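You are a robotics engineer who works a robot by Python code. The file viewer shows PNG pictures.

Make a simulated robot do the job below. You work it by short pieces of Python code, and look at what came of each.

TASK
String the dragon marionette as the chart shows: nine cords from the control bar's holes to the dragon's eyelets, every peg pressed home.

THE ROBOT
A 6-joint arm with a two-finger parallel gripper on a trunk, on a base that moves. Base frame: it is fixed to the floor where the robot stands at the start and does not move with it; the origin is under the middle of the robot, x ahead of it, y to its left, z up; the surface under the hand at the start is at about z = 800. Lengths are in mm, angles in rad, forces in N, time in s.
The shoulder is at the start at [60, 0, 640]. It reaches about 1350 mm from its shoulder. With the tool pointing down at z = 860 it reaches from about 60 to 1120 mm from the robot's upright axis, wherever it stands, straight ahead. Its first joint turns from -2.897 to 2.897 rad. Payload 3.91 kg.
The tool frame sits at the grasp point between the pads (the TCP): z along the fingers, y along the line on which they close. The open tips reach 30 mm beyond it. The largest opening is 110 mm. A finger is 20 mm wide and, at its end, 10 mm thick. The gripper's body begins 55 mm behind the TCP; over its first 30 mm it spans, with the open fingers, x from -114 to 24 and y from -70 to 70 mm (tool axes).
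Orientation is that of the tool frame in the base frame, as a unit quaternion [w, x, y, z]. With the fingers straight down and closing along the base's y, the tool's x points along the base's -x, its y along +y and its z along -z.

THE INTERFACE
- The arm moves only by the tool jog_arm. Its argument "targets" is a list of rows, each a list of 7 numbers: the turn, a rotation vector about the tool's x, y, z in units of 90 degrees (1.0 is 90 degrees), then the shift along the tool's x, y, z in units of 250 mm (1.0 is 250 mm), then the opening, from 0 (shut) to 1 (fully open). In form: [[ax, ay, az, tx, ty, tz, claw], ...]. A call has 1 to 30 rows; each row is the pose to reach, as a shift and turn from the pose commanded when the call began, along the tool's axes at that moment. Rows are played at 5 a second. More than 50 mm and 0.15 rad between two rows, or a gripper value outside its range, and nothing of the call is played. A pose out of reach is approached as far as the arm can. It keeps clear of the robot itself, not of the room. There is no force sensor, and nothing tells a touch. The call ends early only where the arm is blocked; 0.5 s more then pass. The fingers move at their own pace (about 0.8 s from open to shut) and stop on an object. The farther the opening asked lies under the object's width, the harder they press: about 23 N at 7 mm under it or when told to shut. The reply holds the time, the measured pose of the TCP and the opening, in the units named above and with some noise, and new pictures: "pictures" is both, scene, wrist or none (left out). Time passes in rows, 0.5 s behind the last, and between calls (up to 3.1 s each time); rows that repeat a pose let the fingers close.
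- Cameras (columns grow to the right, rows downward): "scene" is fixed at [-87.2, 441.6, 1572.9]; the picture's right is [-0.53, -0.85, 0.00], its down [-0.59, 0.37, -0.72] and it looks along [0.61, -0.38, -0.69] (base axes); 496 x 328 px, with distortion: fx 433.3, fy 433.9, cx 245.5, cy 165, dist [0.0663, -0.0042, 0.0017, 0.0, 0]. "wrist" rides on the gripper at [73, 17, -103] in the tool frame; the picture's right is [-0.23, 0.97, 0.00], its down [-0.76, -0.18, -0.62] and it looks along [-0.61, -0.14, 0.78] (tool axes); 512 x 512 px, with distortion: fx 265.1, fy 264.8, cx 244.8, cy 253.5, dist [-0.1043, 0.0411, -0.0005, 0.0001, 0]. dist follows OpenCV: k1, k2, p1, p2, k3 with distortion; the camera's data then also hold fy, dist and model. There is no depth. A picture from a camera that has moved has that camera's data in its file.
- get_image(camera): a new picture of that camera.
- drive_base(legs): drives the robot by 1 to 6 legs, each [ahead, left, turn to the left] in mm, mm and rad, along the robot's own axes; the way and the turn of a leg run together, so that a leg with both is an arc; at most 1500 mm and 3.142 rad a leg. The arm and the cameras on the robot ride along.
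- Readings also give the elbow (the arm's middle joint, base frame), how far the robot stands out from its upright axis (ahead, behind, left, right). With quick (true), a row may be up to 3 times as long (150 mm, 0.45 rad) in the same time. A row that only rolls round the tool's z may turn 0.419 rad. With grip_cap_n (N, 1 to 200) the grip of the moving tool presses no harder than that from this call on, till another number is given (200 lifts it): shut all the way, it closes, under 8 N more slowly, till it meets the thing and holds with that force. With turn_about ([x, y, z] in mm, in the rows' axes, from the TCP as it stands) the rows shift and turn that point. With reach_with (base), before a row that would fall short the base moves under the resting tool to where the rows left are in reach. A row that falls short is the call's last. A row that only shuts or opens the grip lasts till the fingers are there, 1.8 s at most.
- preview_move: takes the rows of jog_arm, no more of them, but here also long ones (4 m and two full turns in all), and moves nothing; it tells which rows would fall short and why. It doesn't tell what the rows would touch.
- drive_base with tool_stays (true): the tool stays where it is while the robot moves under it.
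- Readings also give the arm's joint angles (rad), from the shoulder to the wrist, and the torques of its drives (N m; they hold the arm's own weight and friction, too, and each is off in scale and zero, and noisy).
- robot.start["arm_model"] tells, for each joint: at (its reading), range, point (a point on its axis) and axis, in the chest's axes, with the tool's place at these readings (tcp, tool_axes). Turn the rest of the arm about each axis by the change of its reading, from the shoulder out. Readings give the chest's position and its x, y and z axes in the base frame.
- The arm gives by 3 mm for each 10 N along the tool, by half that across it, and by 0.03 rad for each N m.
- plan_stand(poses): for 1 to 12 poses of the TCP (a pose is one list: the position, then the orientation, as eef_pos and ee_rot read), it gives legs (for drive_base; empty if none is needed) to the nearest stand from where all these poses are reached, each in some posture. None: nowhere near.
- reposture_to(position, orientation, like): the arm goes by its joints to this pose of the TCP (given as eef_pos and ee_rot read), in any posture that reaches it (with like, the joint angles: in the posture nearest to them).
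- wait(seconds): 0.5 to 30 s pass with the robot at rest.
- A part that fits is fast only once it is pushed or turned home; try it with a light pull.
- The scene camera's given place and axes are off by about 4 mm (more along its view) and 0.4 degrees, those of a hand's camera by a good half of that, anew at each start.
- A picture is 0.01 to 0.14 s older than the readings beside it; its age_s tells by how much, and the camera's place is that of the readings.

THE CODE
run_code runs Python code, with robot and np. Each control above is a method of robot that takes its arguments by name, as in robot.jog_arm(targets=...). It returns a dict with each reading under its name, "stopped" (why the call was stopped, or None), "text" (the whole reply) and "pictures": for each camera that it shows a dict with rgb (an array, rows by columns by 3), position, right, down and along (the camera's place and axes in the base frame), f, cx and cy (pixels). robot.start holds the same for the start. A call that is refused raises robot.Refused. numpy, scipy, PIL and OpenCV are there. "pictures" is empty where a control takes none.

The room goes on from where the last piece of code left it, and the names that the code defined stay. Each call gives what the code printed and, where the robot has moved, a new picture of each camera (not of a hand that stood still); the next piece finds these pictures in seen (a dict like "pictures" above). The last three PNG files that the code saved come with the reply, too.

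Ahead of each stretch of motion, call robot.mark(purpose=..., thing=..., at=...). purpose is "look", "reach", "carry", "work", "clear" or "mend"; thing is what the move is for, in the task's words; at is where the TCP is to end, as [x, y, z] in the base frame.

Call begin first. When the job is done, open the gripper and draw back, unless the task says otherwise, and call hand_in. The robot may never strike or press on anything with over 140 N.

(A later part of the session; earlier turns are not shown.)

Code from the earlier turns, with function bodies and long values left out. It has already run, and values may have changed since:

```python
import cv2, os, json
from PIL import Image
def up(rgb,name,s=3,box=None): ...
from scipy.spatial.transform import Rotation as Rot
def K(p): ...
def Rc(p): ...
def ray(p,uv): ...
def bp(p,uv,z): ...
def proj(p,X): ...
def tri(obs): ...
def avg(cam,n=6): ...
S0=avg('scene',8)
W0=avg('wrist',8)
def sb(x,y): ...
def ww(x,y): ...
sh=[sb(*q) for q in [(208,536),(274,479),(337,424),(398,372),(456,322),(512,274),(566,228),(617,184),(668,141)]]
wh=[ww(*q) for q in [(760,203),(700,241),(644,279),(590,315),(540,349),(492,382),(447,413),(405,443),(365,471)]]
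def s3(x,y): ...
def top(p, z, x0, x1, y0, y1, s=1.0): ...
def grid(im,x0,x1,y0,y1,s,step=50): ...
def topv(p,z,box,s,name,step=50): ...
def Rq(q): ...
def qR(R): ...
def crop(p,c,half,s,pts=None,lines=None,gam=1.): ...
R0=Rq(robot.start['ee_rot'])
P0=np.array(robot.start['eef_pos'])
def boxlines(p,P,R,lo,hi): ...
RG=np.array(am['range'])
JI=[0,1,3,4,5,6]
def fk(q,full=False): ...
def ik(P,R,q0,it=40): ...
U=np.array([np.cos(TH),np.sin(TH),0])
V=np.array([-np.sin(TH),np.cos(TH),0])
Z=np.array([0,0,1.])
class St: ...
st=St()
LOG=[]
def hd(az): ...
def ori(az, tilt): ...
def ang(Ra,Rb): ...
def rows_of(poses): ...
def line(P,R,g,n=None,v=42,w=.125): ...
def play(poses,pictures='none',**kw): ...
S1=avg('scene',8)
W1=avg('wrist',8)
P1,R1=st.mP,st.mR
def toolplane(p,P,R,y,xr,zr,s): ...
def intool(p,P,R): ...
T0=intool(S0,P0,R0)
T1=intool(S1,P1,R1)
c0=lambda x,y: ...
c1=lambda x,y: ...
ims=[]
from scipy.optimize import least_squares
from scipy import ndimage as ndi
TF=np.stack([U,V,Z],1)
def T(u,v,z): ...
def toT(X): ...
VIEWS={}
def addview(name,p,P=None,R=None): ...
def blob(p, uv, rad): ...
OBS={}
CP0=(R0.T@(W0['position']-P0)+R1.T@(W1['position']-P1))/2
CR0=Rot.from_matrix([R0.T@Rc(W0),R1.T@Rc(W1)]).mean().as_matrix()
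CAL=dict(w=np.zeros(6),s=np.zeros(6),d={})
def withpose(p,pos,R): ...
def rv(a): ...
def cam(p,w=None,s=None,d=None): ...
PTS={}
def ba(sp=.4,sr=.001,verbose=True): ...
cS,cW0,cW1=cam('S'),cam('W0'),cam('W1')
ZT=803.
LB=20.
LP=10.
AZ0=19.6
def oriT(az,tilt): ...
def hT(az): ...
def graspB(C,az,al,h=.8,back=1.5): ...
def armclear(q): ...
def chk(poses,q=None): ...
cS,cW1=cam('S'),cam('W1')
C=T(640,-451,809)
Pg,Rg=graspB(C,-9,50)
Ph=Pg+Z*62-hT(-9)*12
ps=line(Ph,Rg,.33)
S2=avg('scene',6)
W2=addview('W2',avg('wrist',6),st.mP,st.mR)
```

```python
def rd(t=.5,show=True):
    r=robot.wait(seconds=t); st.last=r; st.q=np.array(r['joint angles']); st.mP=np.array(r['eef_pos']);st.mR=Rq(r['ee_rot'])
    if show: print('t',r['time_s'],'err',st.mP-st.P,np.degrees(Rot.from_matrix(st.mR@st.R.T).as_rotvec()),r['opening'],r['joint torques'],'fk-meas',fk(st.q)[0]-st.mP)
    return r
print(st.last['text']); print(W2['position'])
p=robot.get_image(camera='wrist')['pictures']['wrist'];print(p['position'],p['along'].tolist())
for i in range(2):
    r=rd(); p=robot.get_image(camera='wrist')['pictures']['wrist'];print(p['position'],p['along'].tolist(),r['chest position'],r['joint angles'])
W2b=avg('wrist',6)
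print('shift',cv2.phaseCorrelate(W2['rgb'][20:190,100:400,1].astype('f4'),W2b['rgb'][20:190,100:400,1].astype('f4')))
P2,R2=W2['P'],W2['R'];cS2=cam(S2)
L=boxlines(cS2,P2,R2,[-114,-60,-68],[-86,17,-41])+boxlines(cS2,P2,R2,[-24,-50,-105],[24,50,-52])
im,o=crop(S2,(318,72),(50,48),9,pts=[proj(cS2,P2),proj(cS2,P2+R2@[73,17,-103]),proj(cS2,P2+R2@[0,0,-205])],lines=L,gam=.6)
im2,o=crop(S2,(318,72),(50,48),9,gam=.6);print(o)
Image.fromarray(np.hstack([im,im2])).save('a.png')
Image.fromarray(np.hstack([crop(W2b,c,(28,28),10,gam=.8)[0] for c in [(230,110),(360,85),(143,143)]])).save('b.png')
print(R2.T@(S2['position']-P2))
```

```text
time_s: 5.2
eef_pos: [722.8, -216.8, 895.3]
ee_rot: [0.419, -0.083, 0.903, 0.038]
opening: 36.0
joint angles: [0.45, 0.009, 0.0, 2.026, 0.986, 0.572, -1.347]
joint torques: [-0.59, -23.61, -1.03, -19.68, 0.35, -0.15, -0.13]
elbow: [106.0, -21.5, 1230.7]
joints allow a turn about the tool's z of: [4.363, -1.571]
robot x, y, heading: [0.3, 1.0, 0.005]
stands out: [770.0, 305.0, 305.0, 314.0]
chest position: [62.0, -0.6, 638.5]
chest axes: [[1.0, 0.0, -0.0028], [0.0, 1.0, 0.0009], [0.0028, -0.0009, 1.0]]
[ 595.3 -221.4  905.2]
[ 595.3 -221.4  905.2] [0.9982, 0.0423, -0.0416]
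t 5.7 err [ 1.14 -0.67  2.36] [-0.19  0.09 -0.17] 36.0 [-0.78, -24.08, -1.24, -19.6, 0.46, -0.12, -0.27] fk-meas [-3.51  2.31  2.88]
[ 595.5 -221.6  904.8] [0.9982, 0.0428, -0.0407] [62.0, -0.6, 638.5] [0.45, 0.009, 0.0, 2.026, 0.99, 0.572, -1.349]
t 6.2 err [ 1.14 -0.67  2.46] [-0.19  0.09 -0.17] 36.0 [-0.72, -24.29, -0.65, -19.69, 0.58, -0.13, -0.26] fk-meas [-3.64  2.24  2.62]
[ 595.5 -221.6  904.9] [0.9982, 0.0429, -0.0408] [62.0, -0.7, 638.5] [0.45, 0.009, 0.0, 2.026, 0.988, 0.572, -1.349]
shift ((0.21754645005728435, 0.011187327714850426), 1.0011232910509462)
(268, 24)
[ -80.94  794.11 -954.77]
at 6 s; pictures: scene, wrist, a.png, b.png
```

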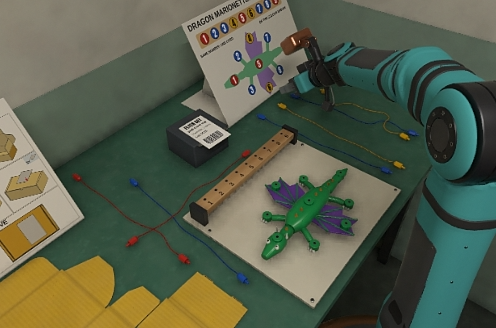

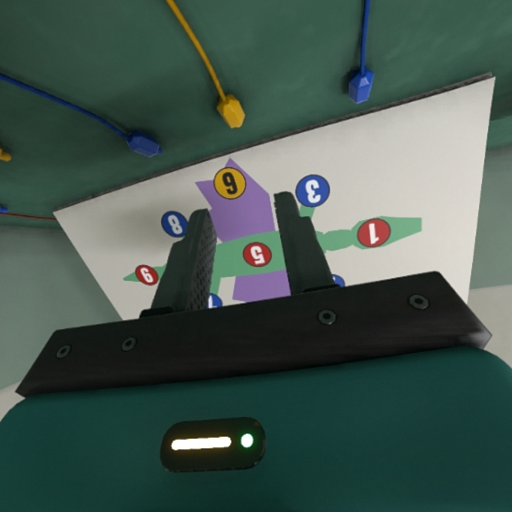

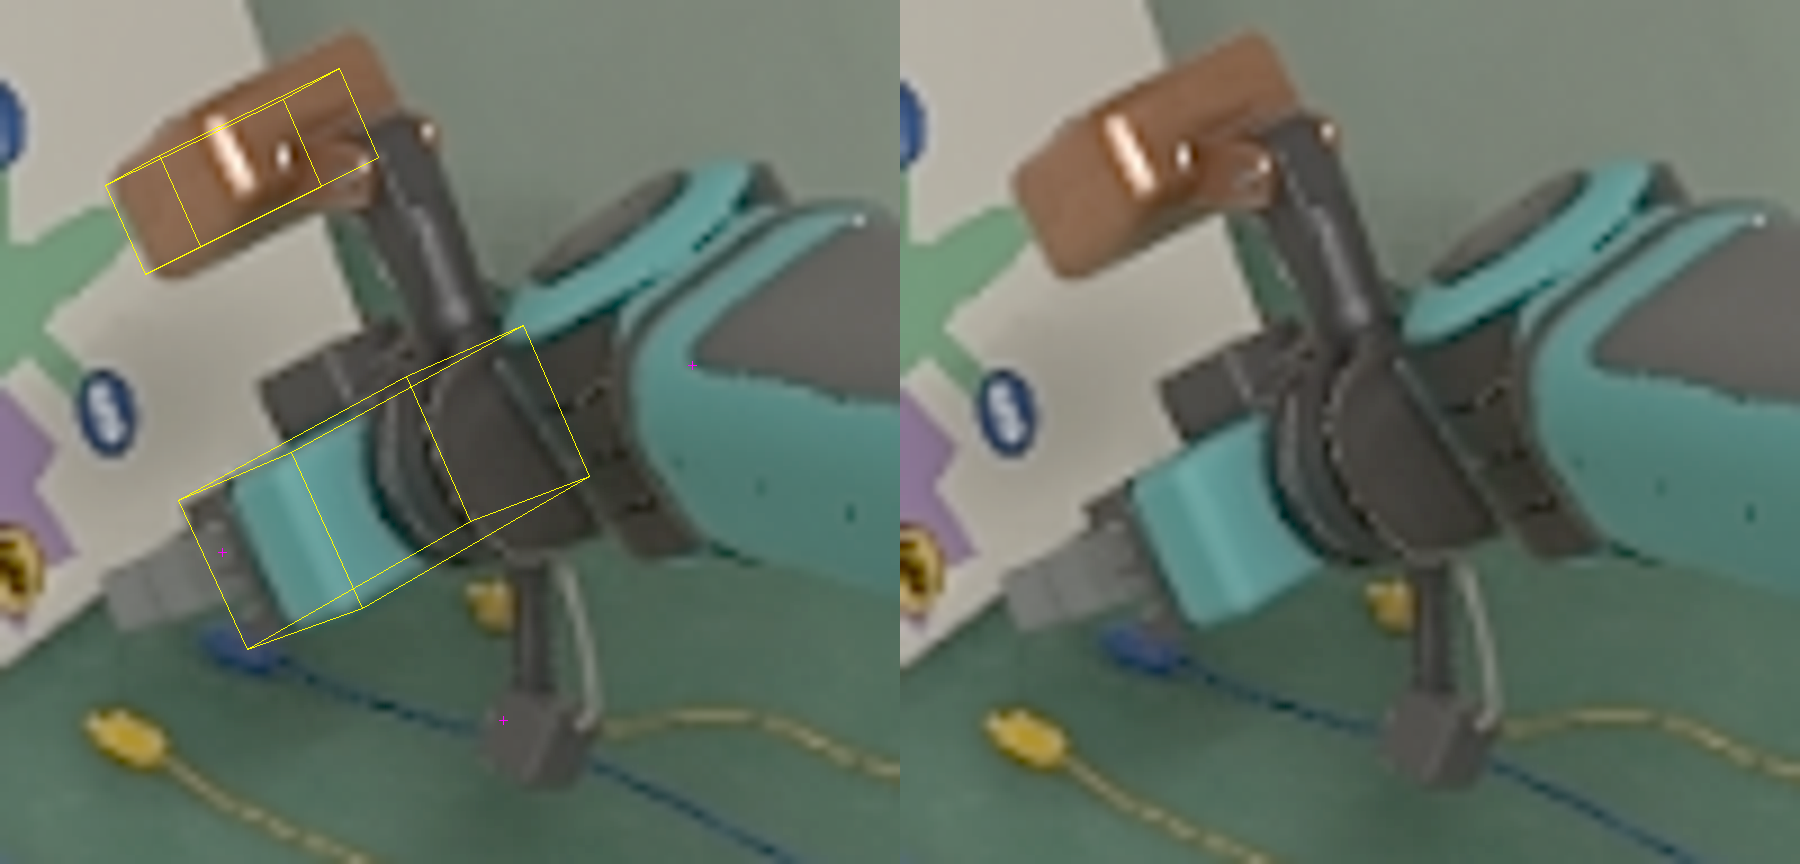

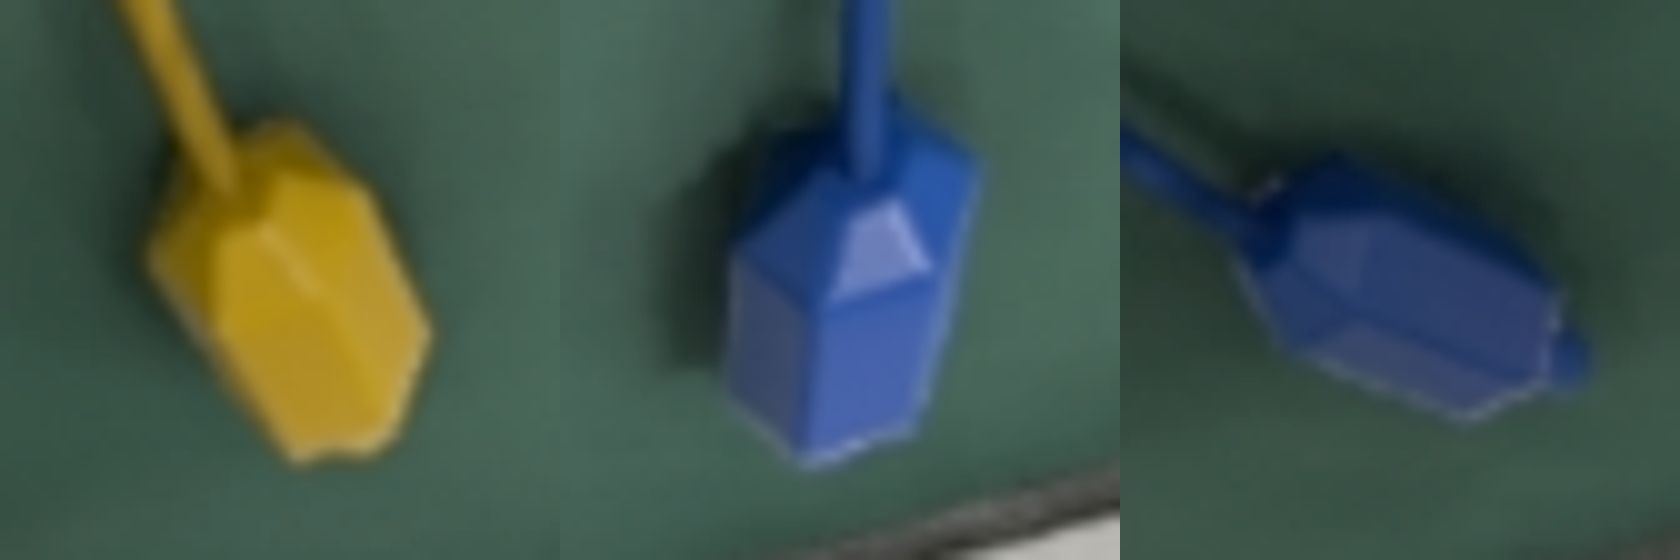

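```python
from scipy.optimize import minimize
addview('W2',W2b,st.mP,st.mR)
def samp(img,uv,order=1):
    return np.stack([ndi.map_coordinates(img[...,k],[uv[...,1],uv[...,0]],order=order,mode='nearest') for k in range(img.shape[2])],-1)
def circ(p,X,n,r,dr,kind='any',fixr=False):
    # best circle (centre in the plane through X) by edge contrast
    n=np.array(n,float);e1=np.cross(n,[0.3,1,.1]);e1/=np.linalg.norm(e1);e2=np.cross(n,e1)
    a=np.linspace(0,2*np.pi,72,endpoint=False);D=np.outer(np.cos(a),e1)+np.outer(np.sin(a),e2)
    img=cv2.resize(p['rgb'].astype('f4'),None,fx=3,fy=3,interpolation=cv2.INTER_CUBIC)
    def sc(x):
        c=X+e1*x[0]+e2*x[1]; rr=r if fixr else x[2]
        o=samp(img,proj(p,c+D*(rr+dr))*3+1);i=samp(img,proj(p,c+D*(rr-dr))*3+1)
        d=o-i
        return -(np.linalg.norm(d,axis=1).mean() if kind=='any' else d.mean())
    gs=[(i,j,r) for i in np.linspace(-.6*r,.6*r,5) for j in np.linspace(-.6*r,.6*r,5)]
    x0=np.array(min(gs,key=sc))
    res=minimize(sc,x0,method='Nelder-Mead',options=dict(xatol=.01,fatol=.01,initial_simplex=[x0]+list(x0+np.eye(3)*r*.12)))
    c=X+e1*res.x[0]+e2*res.x[1]; return proj(p,c),c,res.x[2],-res.fun
Cs=np.array([PTS['C%d'%i] for i in range(1,10)]);nC=np.linalg.svd(Cs-Cs.mean(0))[2][2]
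for v,ns in [('S','123456789'),('W1','123456789'),('W0','13'),('W2','13569')]:
    for i in ns:
        uv,c,r_,s_=circ(cam(v),PTS['C'+i],nC,14,1.2); OBS[(v,'C'+i)]=uv
        if v=='W2': print(i,c-PTS['C'+i],r_,s_)
ba()
cW2=cam('W2');cW1=cam('W1');cS=cam('S');cW0=cam('W0')
for n,a in [('chartL',[(cS,s3(686,382)),(cW1,ww(872,416)),(cW0,ww(541,586)),(cW2,ww(1237,193))]),('chartR',[(cS,s3(929,198)),(cW1,ww(385,562)),(cW2,ww(134,532))])]:
    X,e=tri(a);print(n,toT(X),np.abs(e).max())
print(toT(bp(cW2,ww(1226,181),803)))
# finger tips in the wrist pictures against their stated places
ims=[]
for v,g in [('W0',110.2),('W2',36.)]:
    p=cam(VIEWS[v]); R=Rc(VIEWS[v])@CR0.T; P=VIEWS[v]['position']-R@CP0
    for s in(-1,1):
        lo=[-10,s*g/2,-30];hi=[10,s*(g/2+10),30]
        c=proj(p,P+R@[5,s*(g/2+3),20]); ims.append(crop(p,c,(36,36),7,lines=boxlines(p,P,R,lo,hi),gam=.6)[0])
Image.fromarray(np.vstack([np.hstack(ims[:2]),np.hstack(ims[2:])])).save('a.png')
```

```text
1 [-0.5   1.63  0.1 ] 15.293665489916066 122.97154235839844
3 [-0.29  1.55  0.4 ] 15.053162767249795 187.8431396484375
5 [-1.43  1.94 -1.28] 15.012781537969783 110.74788665771484
6 [0.03 1.71 1.04] 15.786464329720888 119.69876861572266
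9 [-2.59  5.99 -0.88] 11.370569627131765 123.64395141601562
wrist [-0.68 -0.48  0.14] [-0.07  0.14 -0.05] sd [1.29 1.41 1.17] [0.1  0.13 0.11] scene [ 1.17  0.01 -2.1 ] [ 0.02 -0.33 -0.05]
W0 16 rms 0.53 worst C1 2.74 [-0.18  0.25 -0.06] [0.02 0.05 0.04]
W1 14 rms 1.16 worst C1 5.89 [ 0.27  0.15 -0.03] [ 0.01 -0.02  0.01]
W2 5 rms 0.40 worst C9 0.86 [-0.09 -0.44  0.11] [ 0.02 -0.   -0.03]
S 23 rms 0.36 worst C1 1.79
E2 [422.27  70.88 823.95] [421.57 -74.88 823.95] [1.68 1.57 1.59]
E4 [475.01  11.09 840.79] [ 451.21 -148.89  840.79] [1.59 1.55 1.63]
E5 [387.2  -15.47 853.01] [ 359.57 -144.46  853.01] [1.66 1.58 1.6 ]
E7 [471.14 -68.45 823.41] [ 420.88 -222.53  823.41] [1.62 1.62 1.74]
E9 [ 435.14 -153.21  826.86] [ 358.53 -290.3   826.86] [1.66 1.74 1.81]
H1 [514.87 177.28 849.68] [544.5   -5.71 849.68] [1.55 1.56 1.39]
H5 [563.57  38.14 849.69] [ 543.71 -153.12  849.69] [1.47 1.5  1.38]
H9 [ 612.29 -101.    849.68] [ 542.93 -300.54  849.68] [1.46 1.51 1.38]
chartL [ 704.73 -276.17  806.13] 2.0
chartR [ 699.29 -692.89  808.35] 0.4
[ 703.91 -277.45  803.  ]
at 6 s; pictures: a.png
```

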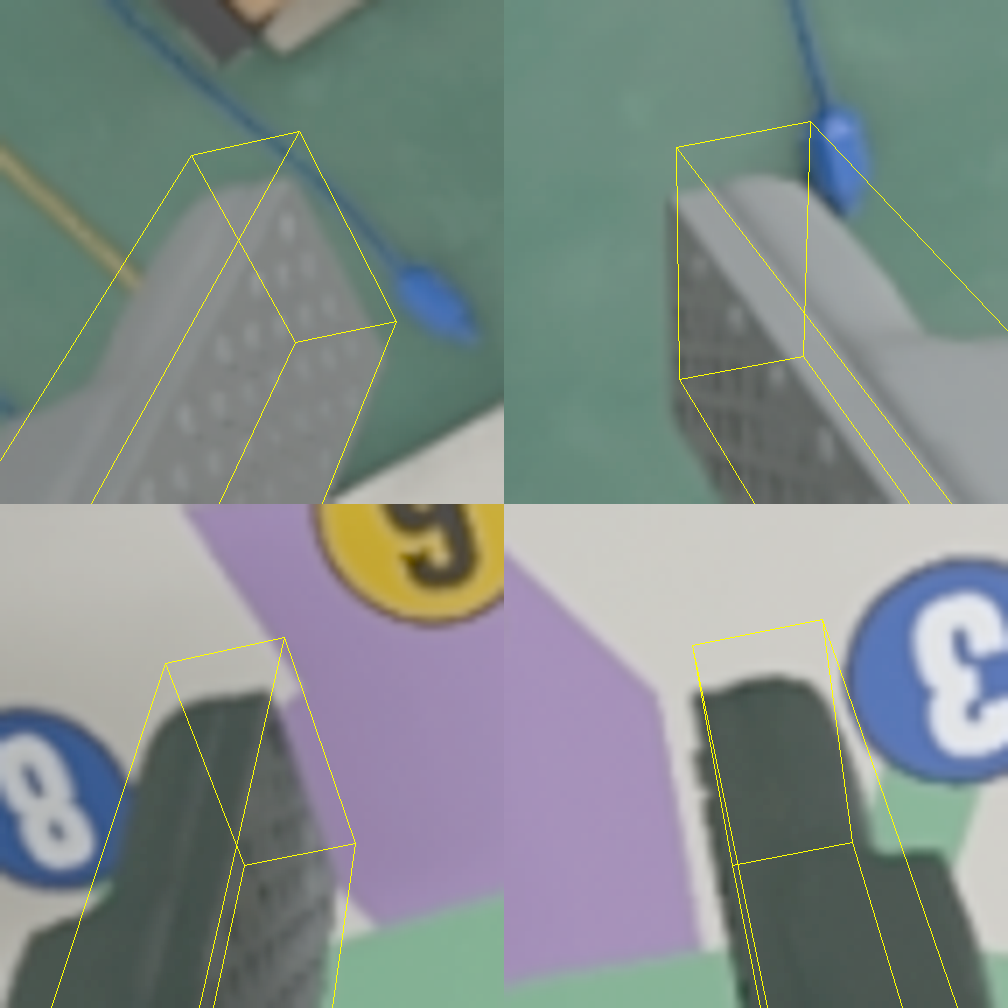

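```python
for n,a,b in [('C1',(703,241),(789,581)),('C2',(712,167),(744,663)),('C3',(755,269),(711,530)),('C4',(749,115),(664,714)),('C6',(807,263),(617,524)),('C7',(801,113),(575,700)),('C8',(839,209),(543,577)),('C9',(857,137),(490,656)),('C5',(777,191),(645,619))]:
    OBS[('S',n)]=s3(*a);OBS[('W1',n)]=ww(*b)
OBS[('W0','C1')]=ww(479,737);OBS[('W0','C3')]=ww(426,699)
for n,a in [('C1',(934,581)),('C3',(781,476)),('C5',(643,636)),('C6',(574,458)),('C9',(367,687))]: OBS[('W2',n)]=ww(*a)
ba(verbose=False)
def circ(p,X,n,r,dr,kind='any',fixr=False,srch=.6):
    n=np.array(n,float);e1=np.cross(n,[0.3,1,.1]);e1/=np.linalg.norm(e1);e2=np.cross(n,e1)
    a=np.linspace(0,2*np.pi,72,endpoint=False);D=np.outer(np.cos(a),e1)+np.outer(np.sin(a),e2)
    img=cv2.resize(p['rgb'].astype('f4'),None,fx=3,fy=3,interpolation=cv2.INTER_CUBIC)
    def sc(x):
        c=X+e1*x[0]+e2*x[1]; rr=r if fixr else x[2]
        o=samp(img,proj(p,c+D*(rr+dr))*3+1);i=samp(img,proj(p,c+D*(rr-dr))*3+1)
        d=o-i
        return -(np.linalg.norm(d,axis=1).mean() if kind=='any' else d.mean())+(1e-3*(x[2]-r)**2)
    gs=[(i,j,r) for i in np.linspace(-srch*r,srch*r,5) for j in np.linspace(-srch*r,srch*r,5)]
    x0=np.array(min(gs,key=sc))
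    res=minimize(sc,x0,method='Nelder-Mead',options=dict(xatol=.01,fatol=.01,initial_simplex=[x0]+list(x0+np.eye(3)*min(.5,r*.12))))
    c=X+e1*res.x[0]+e2*res.x[1]; return proj(p,c),c,res.x[2],-res.fun
for v,ns in [('W1','123456789'),('W0','13'),('W2','13569')]:
    for i in ns:
        uv,c,r_,s_=circ(cam(v),PTS['C'+i],nC,15.4,1.2,fixr=True,srch=.03); print(v,i,uv-OBS[(v,'C'+i)],end=';')
        if np.abs(uv-OBS[(v,'C'+i)]).max()<1: OBS[(v,'C'+i)]=uv
ba()
def toolcam(p):
    return withpose(p,CP0+CAL['w'][:3],rv(CAL['w'][3:])@CR0)
tc=toolcam(W0)
os_={}
for v,g in [('W0',110.2),('W2',36.)]:
    for s in(-1,1):
        pass
ims=[];orig=[]
for v,c in [('W0',(147,235)),('W0',(352,192)),('W2',(205,222)),('W2',(283,203))]:
    im,o=crop(VIEWS[v],c,(22,24),11,gam=.5);ims.append(im);orig.append(o)
Image.fromarray(np.vstack([np.hstack(ims[:2]),np.hstack(ims[2:])])).save('a.png');print(orig)
```

```text
W1 1 [0.08 0.4 ];W1 2 [-0.07  0.19];W1 3 [-0.    0.42];W1 4 [-0.54 -0.24];W1 5 [ 0.1  -0.43];W1 6 [ 0.48 -0.99];W1 7 [-0.09  0.39];W1 8 [0.18 0.03];W1 9 [-0.36  0.21];W0 1 [ 0.13 -0.29];W0 3 [0.07 0.49];W2 1 [0.02 0.72];W2 3 [0.08 0.76];W2 5 [-0.23  0.31];W2 6 [-0.16  0.25];W2 9 [-0.34  0.31];wrist [ 0.2  -0.46  0.48] [-0.07  0.18 -0.01] sd [1.23 1.4  1.16] [0.09 0.13 0.1 ] scene [ 0.85  0.07 -1.94] [ 0.03 -0.29 -0.09]
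W0 16 rms 0.05 worst C3 0.18 [-0.17  0.09  0.02] [-0.    0.03  0.02]
W1 14 rms 0.14 worst C6 0.34 [ 0.14  0.21 -0.03] [ 0.02 -0.    0.01]
W2 5 rms 0.16 worst C6 0.25 [ 0.02 -0.31  0.03] [ 0.   -0.   -0.02]
S 23 rms 0.13 worst C6 0.46
E2 [421.16  70.69 823.69] [420.47 -74.68 823.69] [1.64 1.56 1.57]
E4 [473.86  10.86 840.5 ] [ 450.04 -148.73  840.5 ] [1.54 1.54 1.61]
E5 [386.02 -15.61 852.8 ] [ 358.42 -144.19  852.8 ] [1.61 1.57 1.58]
E7 [469.9  -68.69 823.14] [ 419.63 -222.33  823.14] [1.57 1.61 1.71]
E9 [ 433.81 -153.4   826.66] [ 357.22 -290.03  826.66] [1.6  1.73 1.79]
H1 [513.9 177.  849.3] [543.5   -5.64 849.3 ] [1.5  1.54 1.35]
H5 [562.45  37.82 849.3 ] [ 542.55 -153.05  849.3 ] [1.41 1.49 1.34]
H9 [ 611.01 -101.34  849.31] [ 541.61 -300.43  849.31] [1.4  1.49 1.34]
[(125, 211), (330, 168), (183, 198), (261, 179)]
at 6 s; pictures: a.png
```

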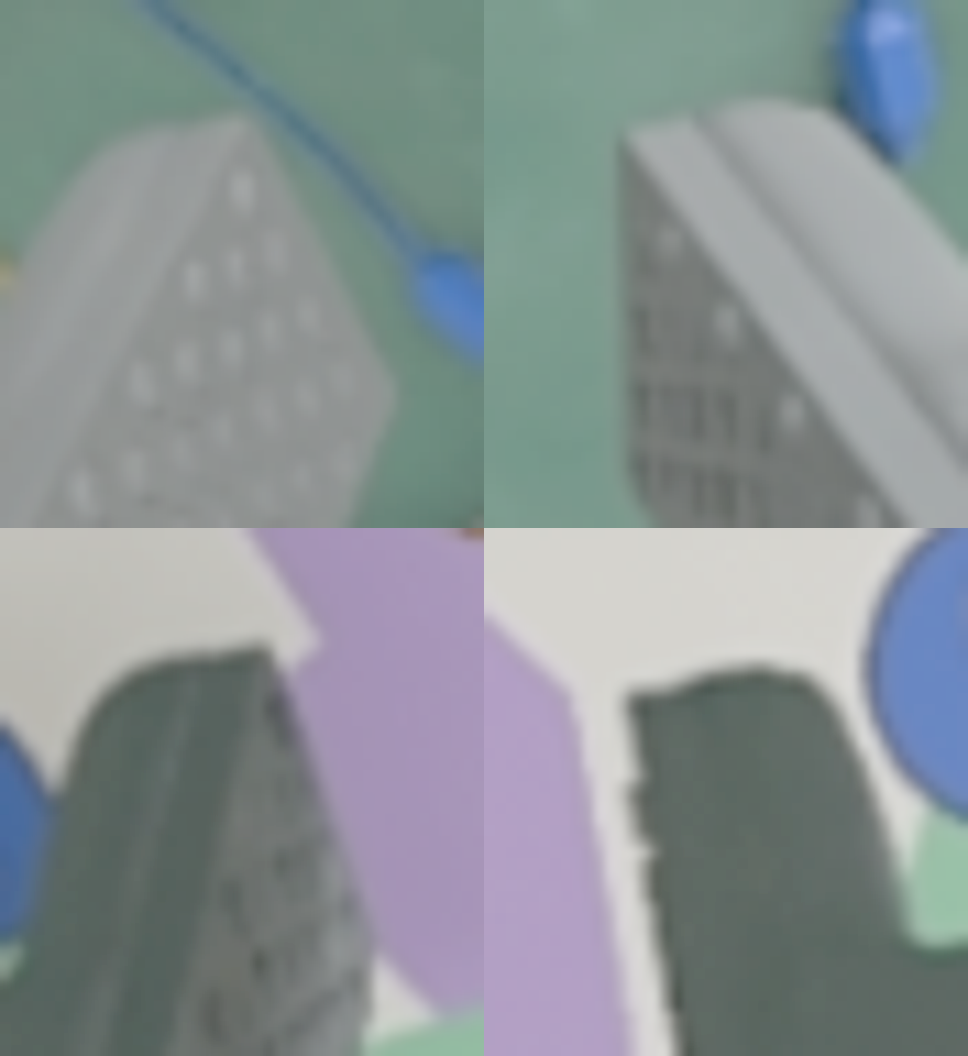

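```python
def px(o,s,x,y): return np.array([o[0]+(x+.5)/s-.5,o[1]+(y+.5)/s-.5])
near=[px(orig[0],11,246,112),px(orig[1],11,619-484,131),px(orig[2],11,268,641-528),px(orig[3],11,624-484,692-528)]
ys=[-55.1,55.1,-18,18]
def sh_(y): return withpose(tc,tc['position']-[0,y,0],Rc(tc))
print('near',tri([(sh_(y),uv) for y,uv in zip(ys,near)]))
print('far',tri([(sh_(-55.1),px(orig[0],11,398,388)),(sh_(55.1),px(orig[1],11,624-484,480))]))
# peg model: axis d, origin at the shoulder
def pegframe(d,roll):
    d=np.array(d,float);d/=np.linalg.norm(d); ref=Z if abs(d[2])<.8 else U
    e1=np.cross(ref,d);e1/=np.linalg.norm(e1);e2=np.cross(d,e1)
    a=roll+np.arange(6)*np.pi/3
    return d,np.outer(np.cos(a),e1)+np.outer(np.sin(a),e2)
cW2=cam('W2')
ob=(360-28,85-28);bl=lambda x,y:px(ob,10,x-560,y)
rear=[bl(735,250),bl(812,308),bl(932,278),bl(978,162),bl(897,95)];front=[bl(726,385),bl(803,467),bl(917,433)];topr=[bl(830,182),bl(857,212),bl(897,200)]
def f(x,z):
    S=np.array([x[0],x[1],z]);d,E=pegframe(hd(x[2]),x[3]);Rr,Lb,Lt,Rt=x[4:8]
    idx=[3,2,1,0,5]
    r=[proj(cW2,S-d*Lb+E[i]*Rr)-uv for i,uv in zip(idx,rear)]+[proj(cW2,S+E[i]*Rr)-uv for i,uv in zip(idx,front)]+[proj(cW2,S-d*(Lb+Lt)+E[i]*Rt)-uv for i,uv in zip(idx,topr)]
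    return np.concatenate(r)
for z in(807,809,811):
    r=least_squares(f,[750,-128,15,0,6,18,4,3],args=(z,));print(z,r.x,np.abs(r.fun).max(),proj(cW1,[r.x[0],r.x[1],z]-hd(r.x[2])*9),proj(cam('W0'),[r.x[0],r.x[1],z]-hd(r.x[2])*9))
print(ww(738,411),ww(419,597))
```

```text
near (array([ 8.48, -1.34, 27.63]), [array([-0.2,  0.1]), array([0.5, 0.1]), array([ 0.8, -0.5]), array([-1. ,  0.2])])
far (array([-11.  ,  -1.4 ,  28.57]), [array([0.1, 0.4]), array([-0.1, -0.4])])
807 [ 751.74 -124.     21.74    0.02    6.83   16.53    3.06    2.19] 0.8303818996073602 [295.5  164.03] [167.79 238.59]
809 [ 748.54 -126.02   21.74    0.02    6.69   16.2     3.      2.15] 0.8303814615718892 [294.88 163.51] [166.11 238.11]
811 [ 745.34 -128.04   21.74    0.02    6.55   15.86    2.94    2.1 ] 0.8303813124789912 [294.24 162.99] [164.41 237.62]
[294.9 164.1] [167.3 238.5]
at 6 s; pictures: none, as the robot has not moved
```

```python
FING=[([9.75,y,29.6],uv) for y,uv in zip([-55.1,55.1,-18.3,18.3],near)]+[([-9.75,-55.1,29.6],px(orig[0],11,398,388)),([-9.75,55.1,29.6],px(orig[1],11,624-484,480))]
def ba(sp=.4,sr=.001,verbose=True,show=None):
    obs={k:v for k,v in OBS.items() if v is not None}
    names=sorted({k[1] for k in obs}); names=[n for n in names if sum(k[1]==n for k in obs)>=2]
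    obs={k:v for k,v in obs.items() if k[1] in names}
    vs=sorted({k[0] for k in obs if k[0]!='S'})
    for n in names:
        if n not in PTS: PTS[n]=tri([(cam(k[0]),v) for k,v in obs.items() if k[1]==n])[0]
    x0=np.r_[CAL['w'],CAL['s'],np.concatenate([CAL['d'].get(v,np.zeros(6)) for v in vs]),np.concatenate([PTS[n] for n in names])]
    o=12+6*len(vs); byv={v:[k[1] for k in obs if k[0]==v] for v in vs+['S']}
    FX=np.array([a for a,b in FING]);FU=np.array([b for a,b in FING])
    def f(x,det=False):
        X=x[o:].reshape(-1,3);res=[];D={}
        for v,ns in byv.items():
            if not ns: continue
            c=cam(v,x[:6],x[6:12],None if v=='S' else x[12+6*vs.index(v):18+6*vs.index(v)])
            e=proj(c,X[[names.index(n) for n in ns]])-np.array([obs[(v,n)] for n in ns]); D[v]=(ns,e)
            res.append((e/np.array([[.5 if n[0] in 'CX' else .2] for n in ns])).ravel())
        res+= [x[:3]/1.5,x[3:6]/.003,x[6:9]/4,x[9:12]/.005,(x[12:o].reshape(-1,6)/([sp]*3+[sr]*3)).ravel()]
        H=np.array([X[names.index('H%d'%i)] for i in range(1,10)])
        res+=[((H[2:]-2*H[1:-1]+H[:-2])/.03).ravel(),[(H[0,2]-H[8,2])/.2]]
        res.append((proj(withpose(W0,CP0+x[:3],rv(x[3:6])@CR0),FX)-FU).ravel()/.8)
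        return D if det else np.concatenate(res)
    r=least_squares(f,x0,x_scale='jac',loss='soft_l1',f_scale=2,max_nfev=12);x=r.x
    CAL['w']=x[:6];CAL['s']=x[6:12]
    for i,v in enumerate(vs): CAL['d'][v]=x[12+6*i:18+6*i]
    for n,X in zip(names,x[o:].reshape(-1,3)): PTS[n]=X
    sd=np.sqrt(np.diag(np.linalg.inv(r.jac.T@r.jac)))
    if verbose:
        print('wrist',x[:3],np.degrees(x[3:6]),'sd',sd[:3],np.degrees(sd[3:6]),'scene',x[6:9],np.degrees(x[9:12]))
        for v,(ns,e) in f(x,True).items():
            if show is None or v in show: print(v,len(ns),'rms %.2f'%np.sqrt((e**2).mean()),'worst',ns[np.abs(e).max(1).argmax()],'%.2f'%np.abs(e).max(),*( [CAL['d'][v][:3],np.degrees(CAL['d'][v][3:])] if v!='S' else []))
        for i,n in enumerate(names):
            if n[0] in 'E' or n in('H1','H5','H9'): print(n,toT(PTS[n]),sd[o+3*i:o+3*i+3])
ba()
cW2=cam('W2');cW1=cam('W1');cS=cam('S');cW0=cam('W0')
for n,a in [('redL',[(cS,s3(399,722)),(cW0,ww(1043,148))]),('redR',[(cS,s3(737,461)),(cW0,ww(516,445)),(cW1,ww(978,263))]),('y1far',[(cS,s3(847,318)),(cW1,ww(624,432)),(cW2,ww(577,279))]),('b1far',[(cS,s3(785,351)),(cW1,ww(738,412)),(cW2,ww(901,216))]),('b2far',[(cS,s3(884,288)),(cW1,ww(537,460)),(cW2,ww(358,360))]),('screw',[(cS,sb(794,207)),(cW1,ww(747,175)),(cW0,ww(302,427))])]:
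    X,e=tri(a);print(n,toT(X),np.abs(e).max())
RH=6.85;LH=16.6;LT=3.1;RT=2.2;RP=2.6
def peglines(p,S,d,roll):
    d,E=pegframe(d,roll);L=[]
    rings=[proj(p,S+E*RH),proj(p,S-d*LH+E*RH),proj(p,S-d*(LH+LT)+E*RT)]
    for i in range(6):
        for g in rings: L.append((g[i],g[(i+1)%6]))
        L+=[(rings[0][i],rings[1][i]),(rings[1][i],rings[2][i])]
    L.append((proj(p,S),proj(p,S+d*LP)));return L
oy=(230-28,110-28);yl=lambda x,y:px(oy,10,x,y)
pts=[(1,3,yl(146,255)),(1,2,yl(218,335)),(1,1,yl(318,300)),(1,0,yl(365,182)),(1,5,yl(290,118)),(0,2,yl(297,465)),(0,1,yl(392,447)),(0,0,yl(434,333)),(2,2,yl(218,235)),(2,1,yl(262,225))]
def f(x,z):
    S=np.array([x[0],x[1],z]);d,E=pegframe(hd(x[2]),x[3])
    return np.concatenate([proj(cW2,[S+E[i]*RH,S-d*LH+E[i]*RH,S-d*(LH+LT)+E[i]*RT][k])-uv for k,i,uv in pts])
for z in(806,807,808):
    r=least_squares(f,[760,-208,10,0],args=(z,));print(z,r.x,np.abs(r.fun).max())
x=r.x
Image.fromarray(np.hstack([crop(c,proj(c,[x[0]-8,x[1],808]),(h,h),s,lines=peglines(c,np.array([x[0],x[1],808]),hd(x[2]),x[3]),gam=.8)[0] for c,h,s in[(cW2,28,10),(cW1,14,20),(cS,14,20)]])).save('a.png')
```

```text
wrist [1.65 0.81 1.74] [-0.11  0.18 -0.04] sd [0.38 0.31 0.55] [0.09 0.13 0.09] scene [-0.71  1.34 -2.63] [ 0.04 -0.25 -0.05]
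W0 16 rms 0.05 worst C3 0.18 [-0.11  0.05  0.  ] [-0.    0.02  0.02]
W1 14 rms 0.14 worst C6 0.35 [0.15 0.19 0.01] [ 0.02 -0.    0.01]
W2 5 rms 0.16 worst C6 0.27 [-0.03 -0.26  0.01] [ 0.   -0.   -0.02]
S 23 rms 0.14 worst C6 0.48
E2 [419.67 -72.91 822.01] [0.89 0.69 1.16]
E4 [ 449.31 -147.01  838.81] [0.83 0.68 1.21]
E5 [ 357.62 -142.52  851.17] [0.85 0.73 1.19]
E7 [ 418.92 -220.69  821.42] [0.87 0.81 1.33]
E9 [ 356.51 -288.46  824.94] [0.89 1.02 1.43]
H1 [542.78  -3.75 847.54] [0.84 0.68 0.76]
H5 [ 541.92 -151.3   847.53] [0.77 0.57 0.75]
H9 [ 541.05 -298.81  847.54] [0.81 0.53 0.74]
redL [610.11 154.35 807.81] 0.2
redR [ 593.33 -214.31  807.6 ] 0.3
y1far [ 639.47 -448.15  806.28] 0.5
b1far [ 656.15 -368.42  805.81] 1.7
b2far [ 640.92 -516.26  804.69] 0.5
screw [ 495.93 -335.22  808.92] 0.2
806 [ 760.8  -204.87   16.35    0.02] 1.5764136991074906
807 [ 759.21 -205.04   16.22    0.01] 1.4151320984859694
808 [ 757.62 -205.22   16.09    0.01] 1.250474036773852
at 6 s; pictures: a.png
```

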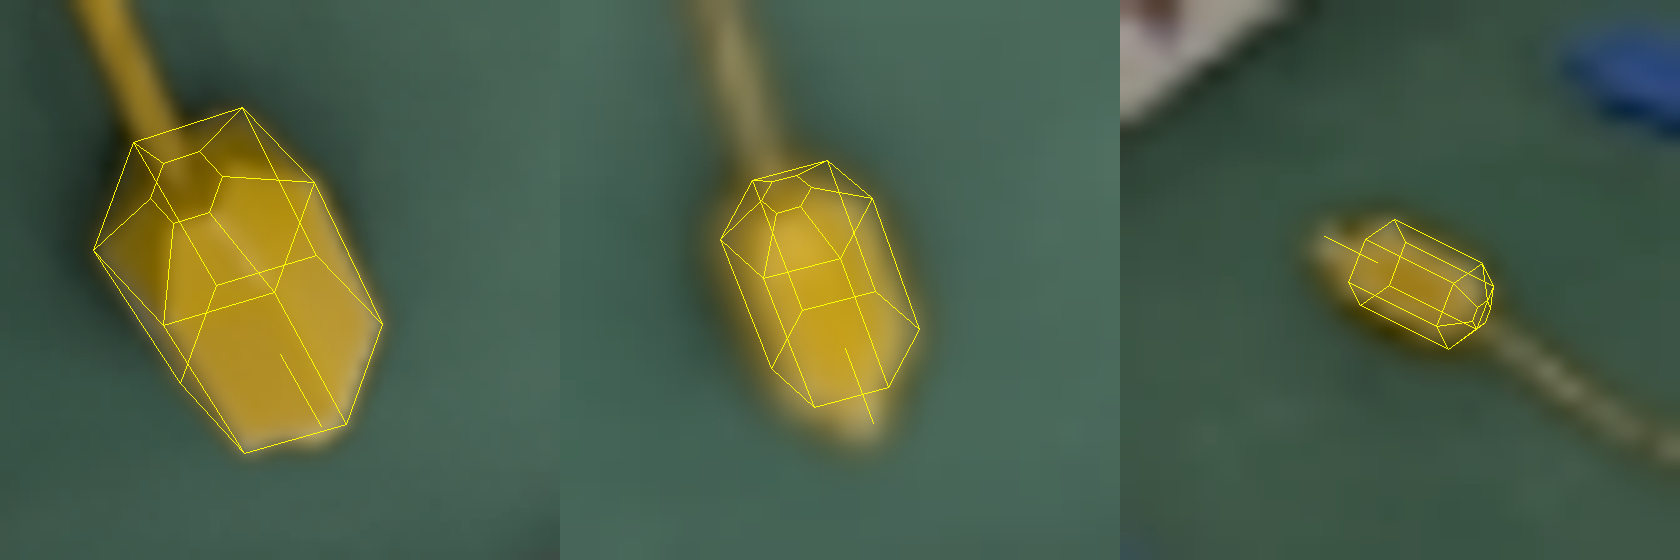

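```python
ZT=800.3
def graspB(S,azb,al,h=.7,back=1.0):
    # S shoulder centre, azb base heading of the pin
    R=ori(azb,al); A=np.array([S[0],S[1],ZT+h])-hd(azb)*(back+20*np.cos(np.radians(al)))
    return A-R@[10,0,30],R
def err(): return st.mP-st.P
def rerr(): return st.mR@st.R.T
Sg=np.array([760.3,-204.9,806.3]);azg=16.3
Pg,Rg=graspB(Sg,azg,50)
ps=line(Pg+Z*3-err(),Rg,26/110,v=22); print(len(ps),chk(ps))
r=play(ps);print('to go',Pg-st.mP)
W3=addview('W3',avg('wrist',4),st.mP,st.mR);c=cam('W3')
Image.fromarray(np.hstack([crop(c,(243,200),(60,60),7,lines=peglines(c,Sg,hd(azg),0),gam=.6)[0],crop(c,(243,200),(60,60),7,gam=.6)[0]])).save('a.png')
```

```text
4 ('q', array([ 0.46,  0.09,  0.  ,  2.07,  1.17,  0.6 , -1.63]), 'limit margin 0.50, upper arm axis to table 123, max dq 0.09')
t 8.6 cmd [ 729.97 -212.77  828.49] err [-2.87  0.27  2.81] rot err deg [0.13 0.05 0.01] open 25.8
to go [ 4.01 -0.93 -3.36]
at 9 s; pictures: scene, wrist, a.png
```

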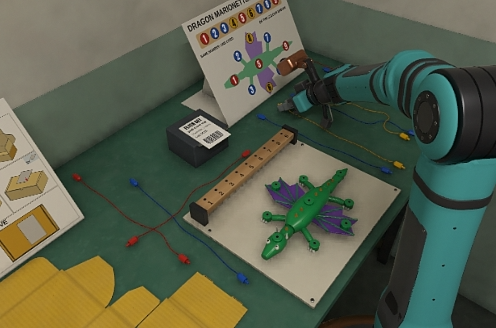

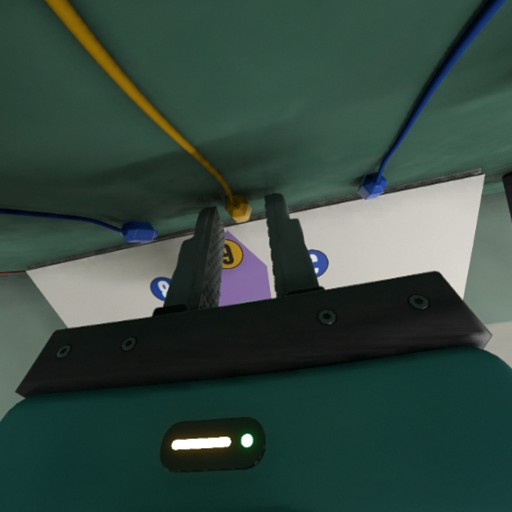

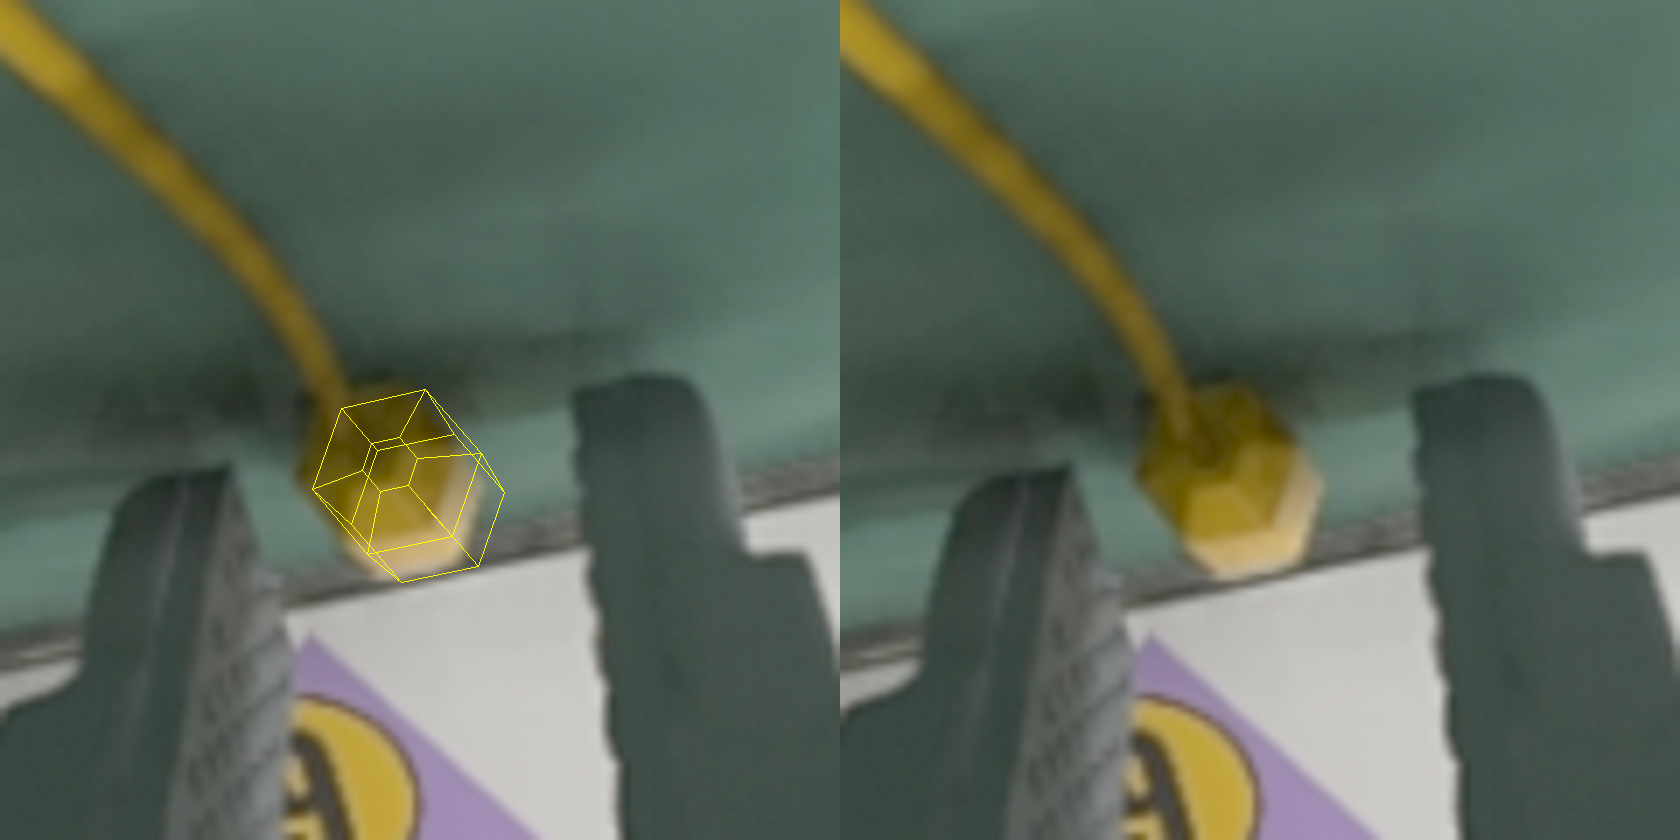

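```python
print(st.last['text'])
r=rd(1.0);print(r['joint angles'],r['chest position'],r['chest axes'])
W3b=avg('wrist',4)
print('shift',cv2.phaseCorrelate(W3['rgb'][20:190,20:490,1].astype('f4'),W3b['rgb'][20:190,20:490,1].astype('f4')))
for P,R,g,r_ in LOG:
    q=np.array(r_['joint angles']); mP=np.array(r_['eef_pos']); mR=Rq(r_['ee_rot'])
    print('joint err mrad',(ik(mP,mR,q)[0]-ik(P,R,q)[0])*1000,'reading-ik',(q-ik(mP,mR,q)[0])*1000)
S3=avg('scene',4);up(S3['rgb'],'a.png',3)
```

```text
time_s: 8.6
eef_pos: [727.1, -212.5, 831.3]
ee_rot: [0.418, -0.128, 0.897, 0.061]
opening: 25.8
joint angles: [0.463, 0.079, 0.0, 2.075, 1.162, 0.606, -1.621]
joint torques: [-0.55, -26.76, -1.06, -18.17, 0.51, 0.27, -0.21]
elbow: [143.3, -40.6, 1225.1]
joints allow a turn about the tool's z of: [4.538, -1.396]
robot x, y, heading: [0.3, 1.0, 0.005]
stands out: [779.0, 305.0, 305.0, 320.0]
chest position: [62.1, -0.7, 638.5]
chest axes: [[1.0, 0.0, -0.003], [0.0, 1.0, 0.001], [0.003, -0.001, 1.0]]
t 9.6 err [-2.87  0.37  2.71] [0.13 0.05 0.01] 25.8 [-0.7, -26.94, -0.97, -18.72, 0.57, 0.23, -0.31] fk-meas [-2.5   1.34  2.72]
[0.463, 0.079, 0.0, 2.075, 1.162, 0.606, -1.621] [62.2, -0.7, 638.5] [[1.0, 0.0, -0.0031], [0.0, 1.0, 0.001], [0.0031, -0.001, 1.0]]
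shift ((-0.27294017740487675, 0.022879970476424205), 0.9563937600453695)
joint err mrad [ 4.56  2.33  0.    1.01  0.67 -3.12 -5.13] reading-ik [-2.96 -4.91  0.   -2.3  -0.47  3.48  3.59]
joint err mrad [ -1.01  -0.04   0.    -6.15 -16.2    1.36  17.72] reading-ik [-0.43 -8.63  0.    5.78  0.95 -0.33 -0.92]
joint err mrad [ 2.2  -6.26  0.    1.66 -6.79  5.13  8.35] reading-ik [-0.01 -6.77  0.    3.24 -1.5   1.54  3.14]
at 10 s; pictures: scene, wrist, a.png
```

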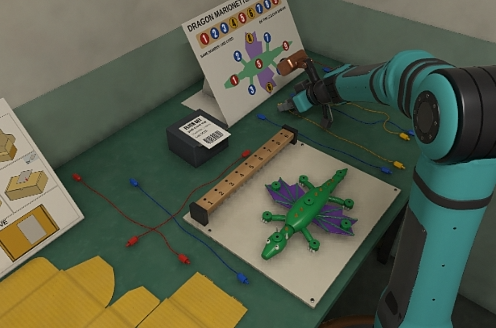

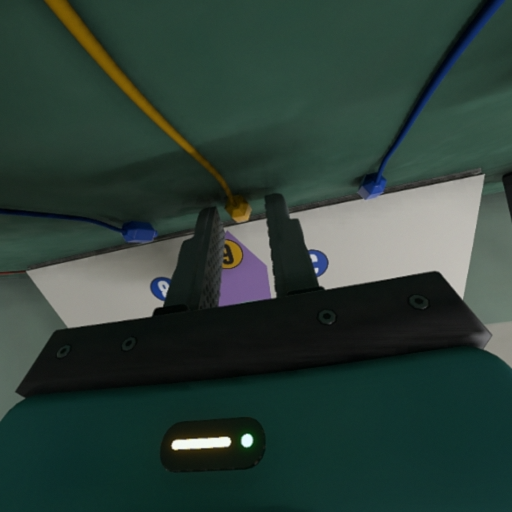

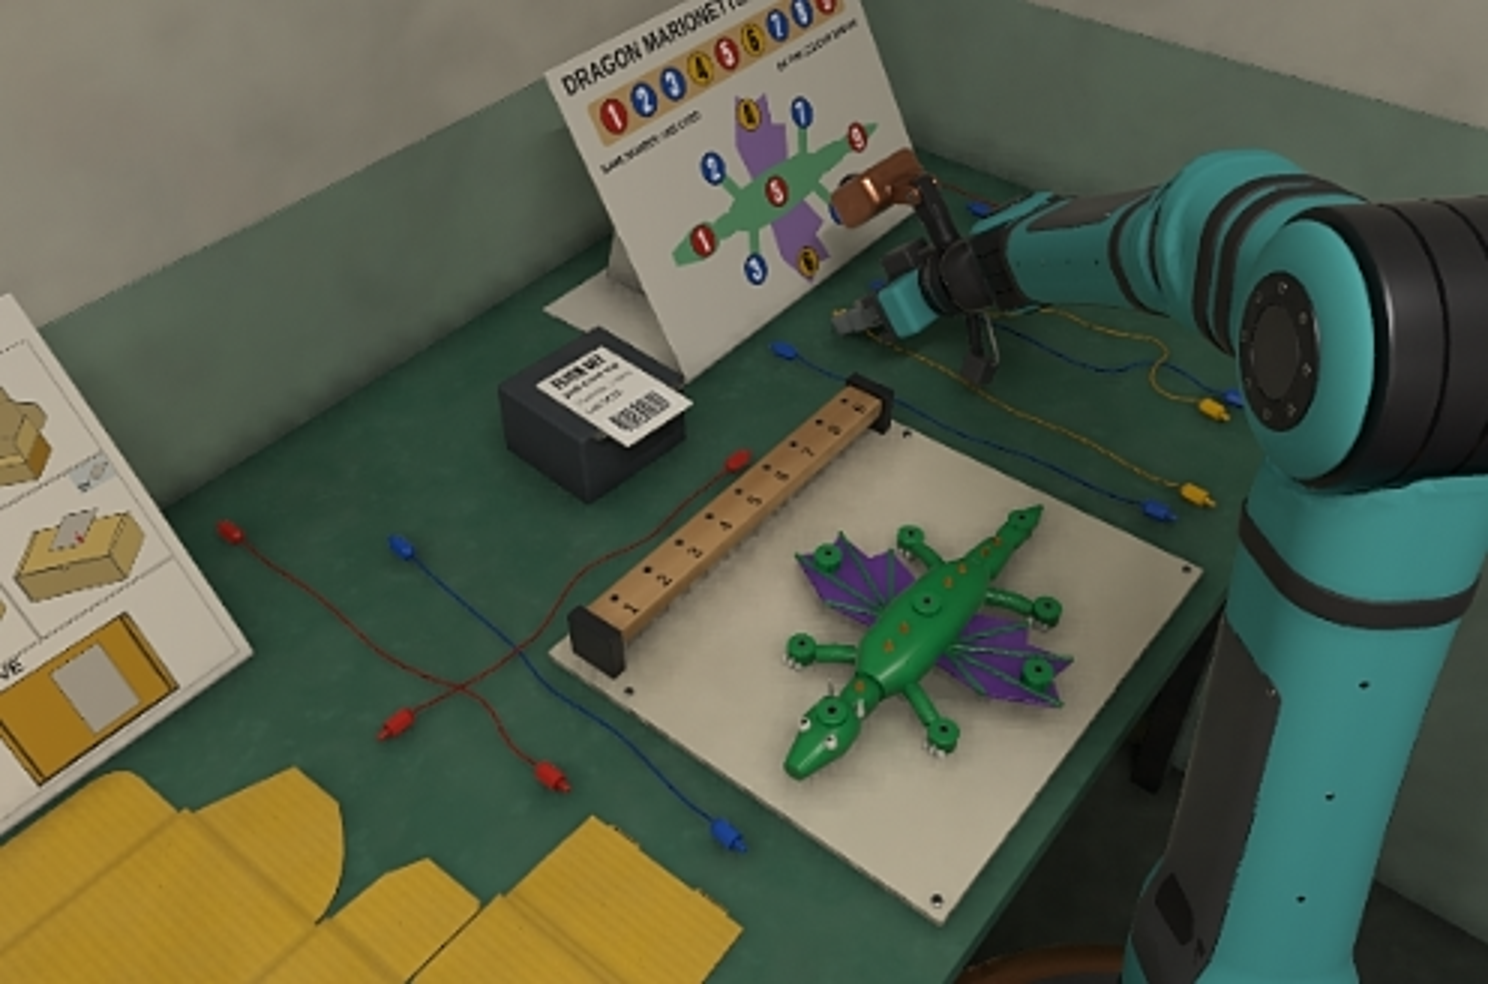

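```python
def jerr():
    return ((ik(st.mP,st.mR,st.q)[0]-ik(st.P,st.R,st.q)[0])*1000)[JI]
dl=np.array([4.3,-.9,-3.0])-1.4*st.R[:,1]
m0=st.mP.copy();qa=ik(st.P,st.R,st.q)[0];qm=st.q.copy()
r=play(line(st.P+dl,st.R,st.g,n=2));print('asked',dl,'got',st.mP-m0,'jerr',jerr(),'dq asked',(ik(st.P,st.R,st.q)[0]-qa)[JI]*1000,'got',(st.q-qm)[JI]*1000,r['joint torques'])
W4=addview('W4',avg('wrist',4),st.mP,st.mR);c=cam('W4')
Image.fromarray(np.hstack([crop(c,(243,200),(60,60),7,lines=peglines(c,Sg,hd(azg),0),gam=.6)[0],crop(c,(243,200),(60,60),7,gam=.6)[0]])).save('a.png')
```

```text
t 10.4 cmd [ 734.66 -215.01  825.49] err [-2.06 -0.69  1.41] rot err deg [0.21 0.21 0.05] open 25.8
asked [ 4.69 -2.24 -3.  ] got [ 5.5 -3.3 -4.3] jerr [ 3.17 -2.79 -0.3  -9.3   7.04 10.23] dq asked [-0.13 10.69 -6.74  5.35 -1.63 -6.38] got [ 0. 10. -5.  6.  0. -7.] [-0.55, -27.15, -0.64, -19.13, 0.6, 0.2, -0.35]
at 10 s; pictures: scene, wrist, a.png
```

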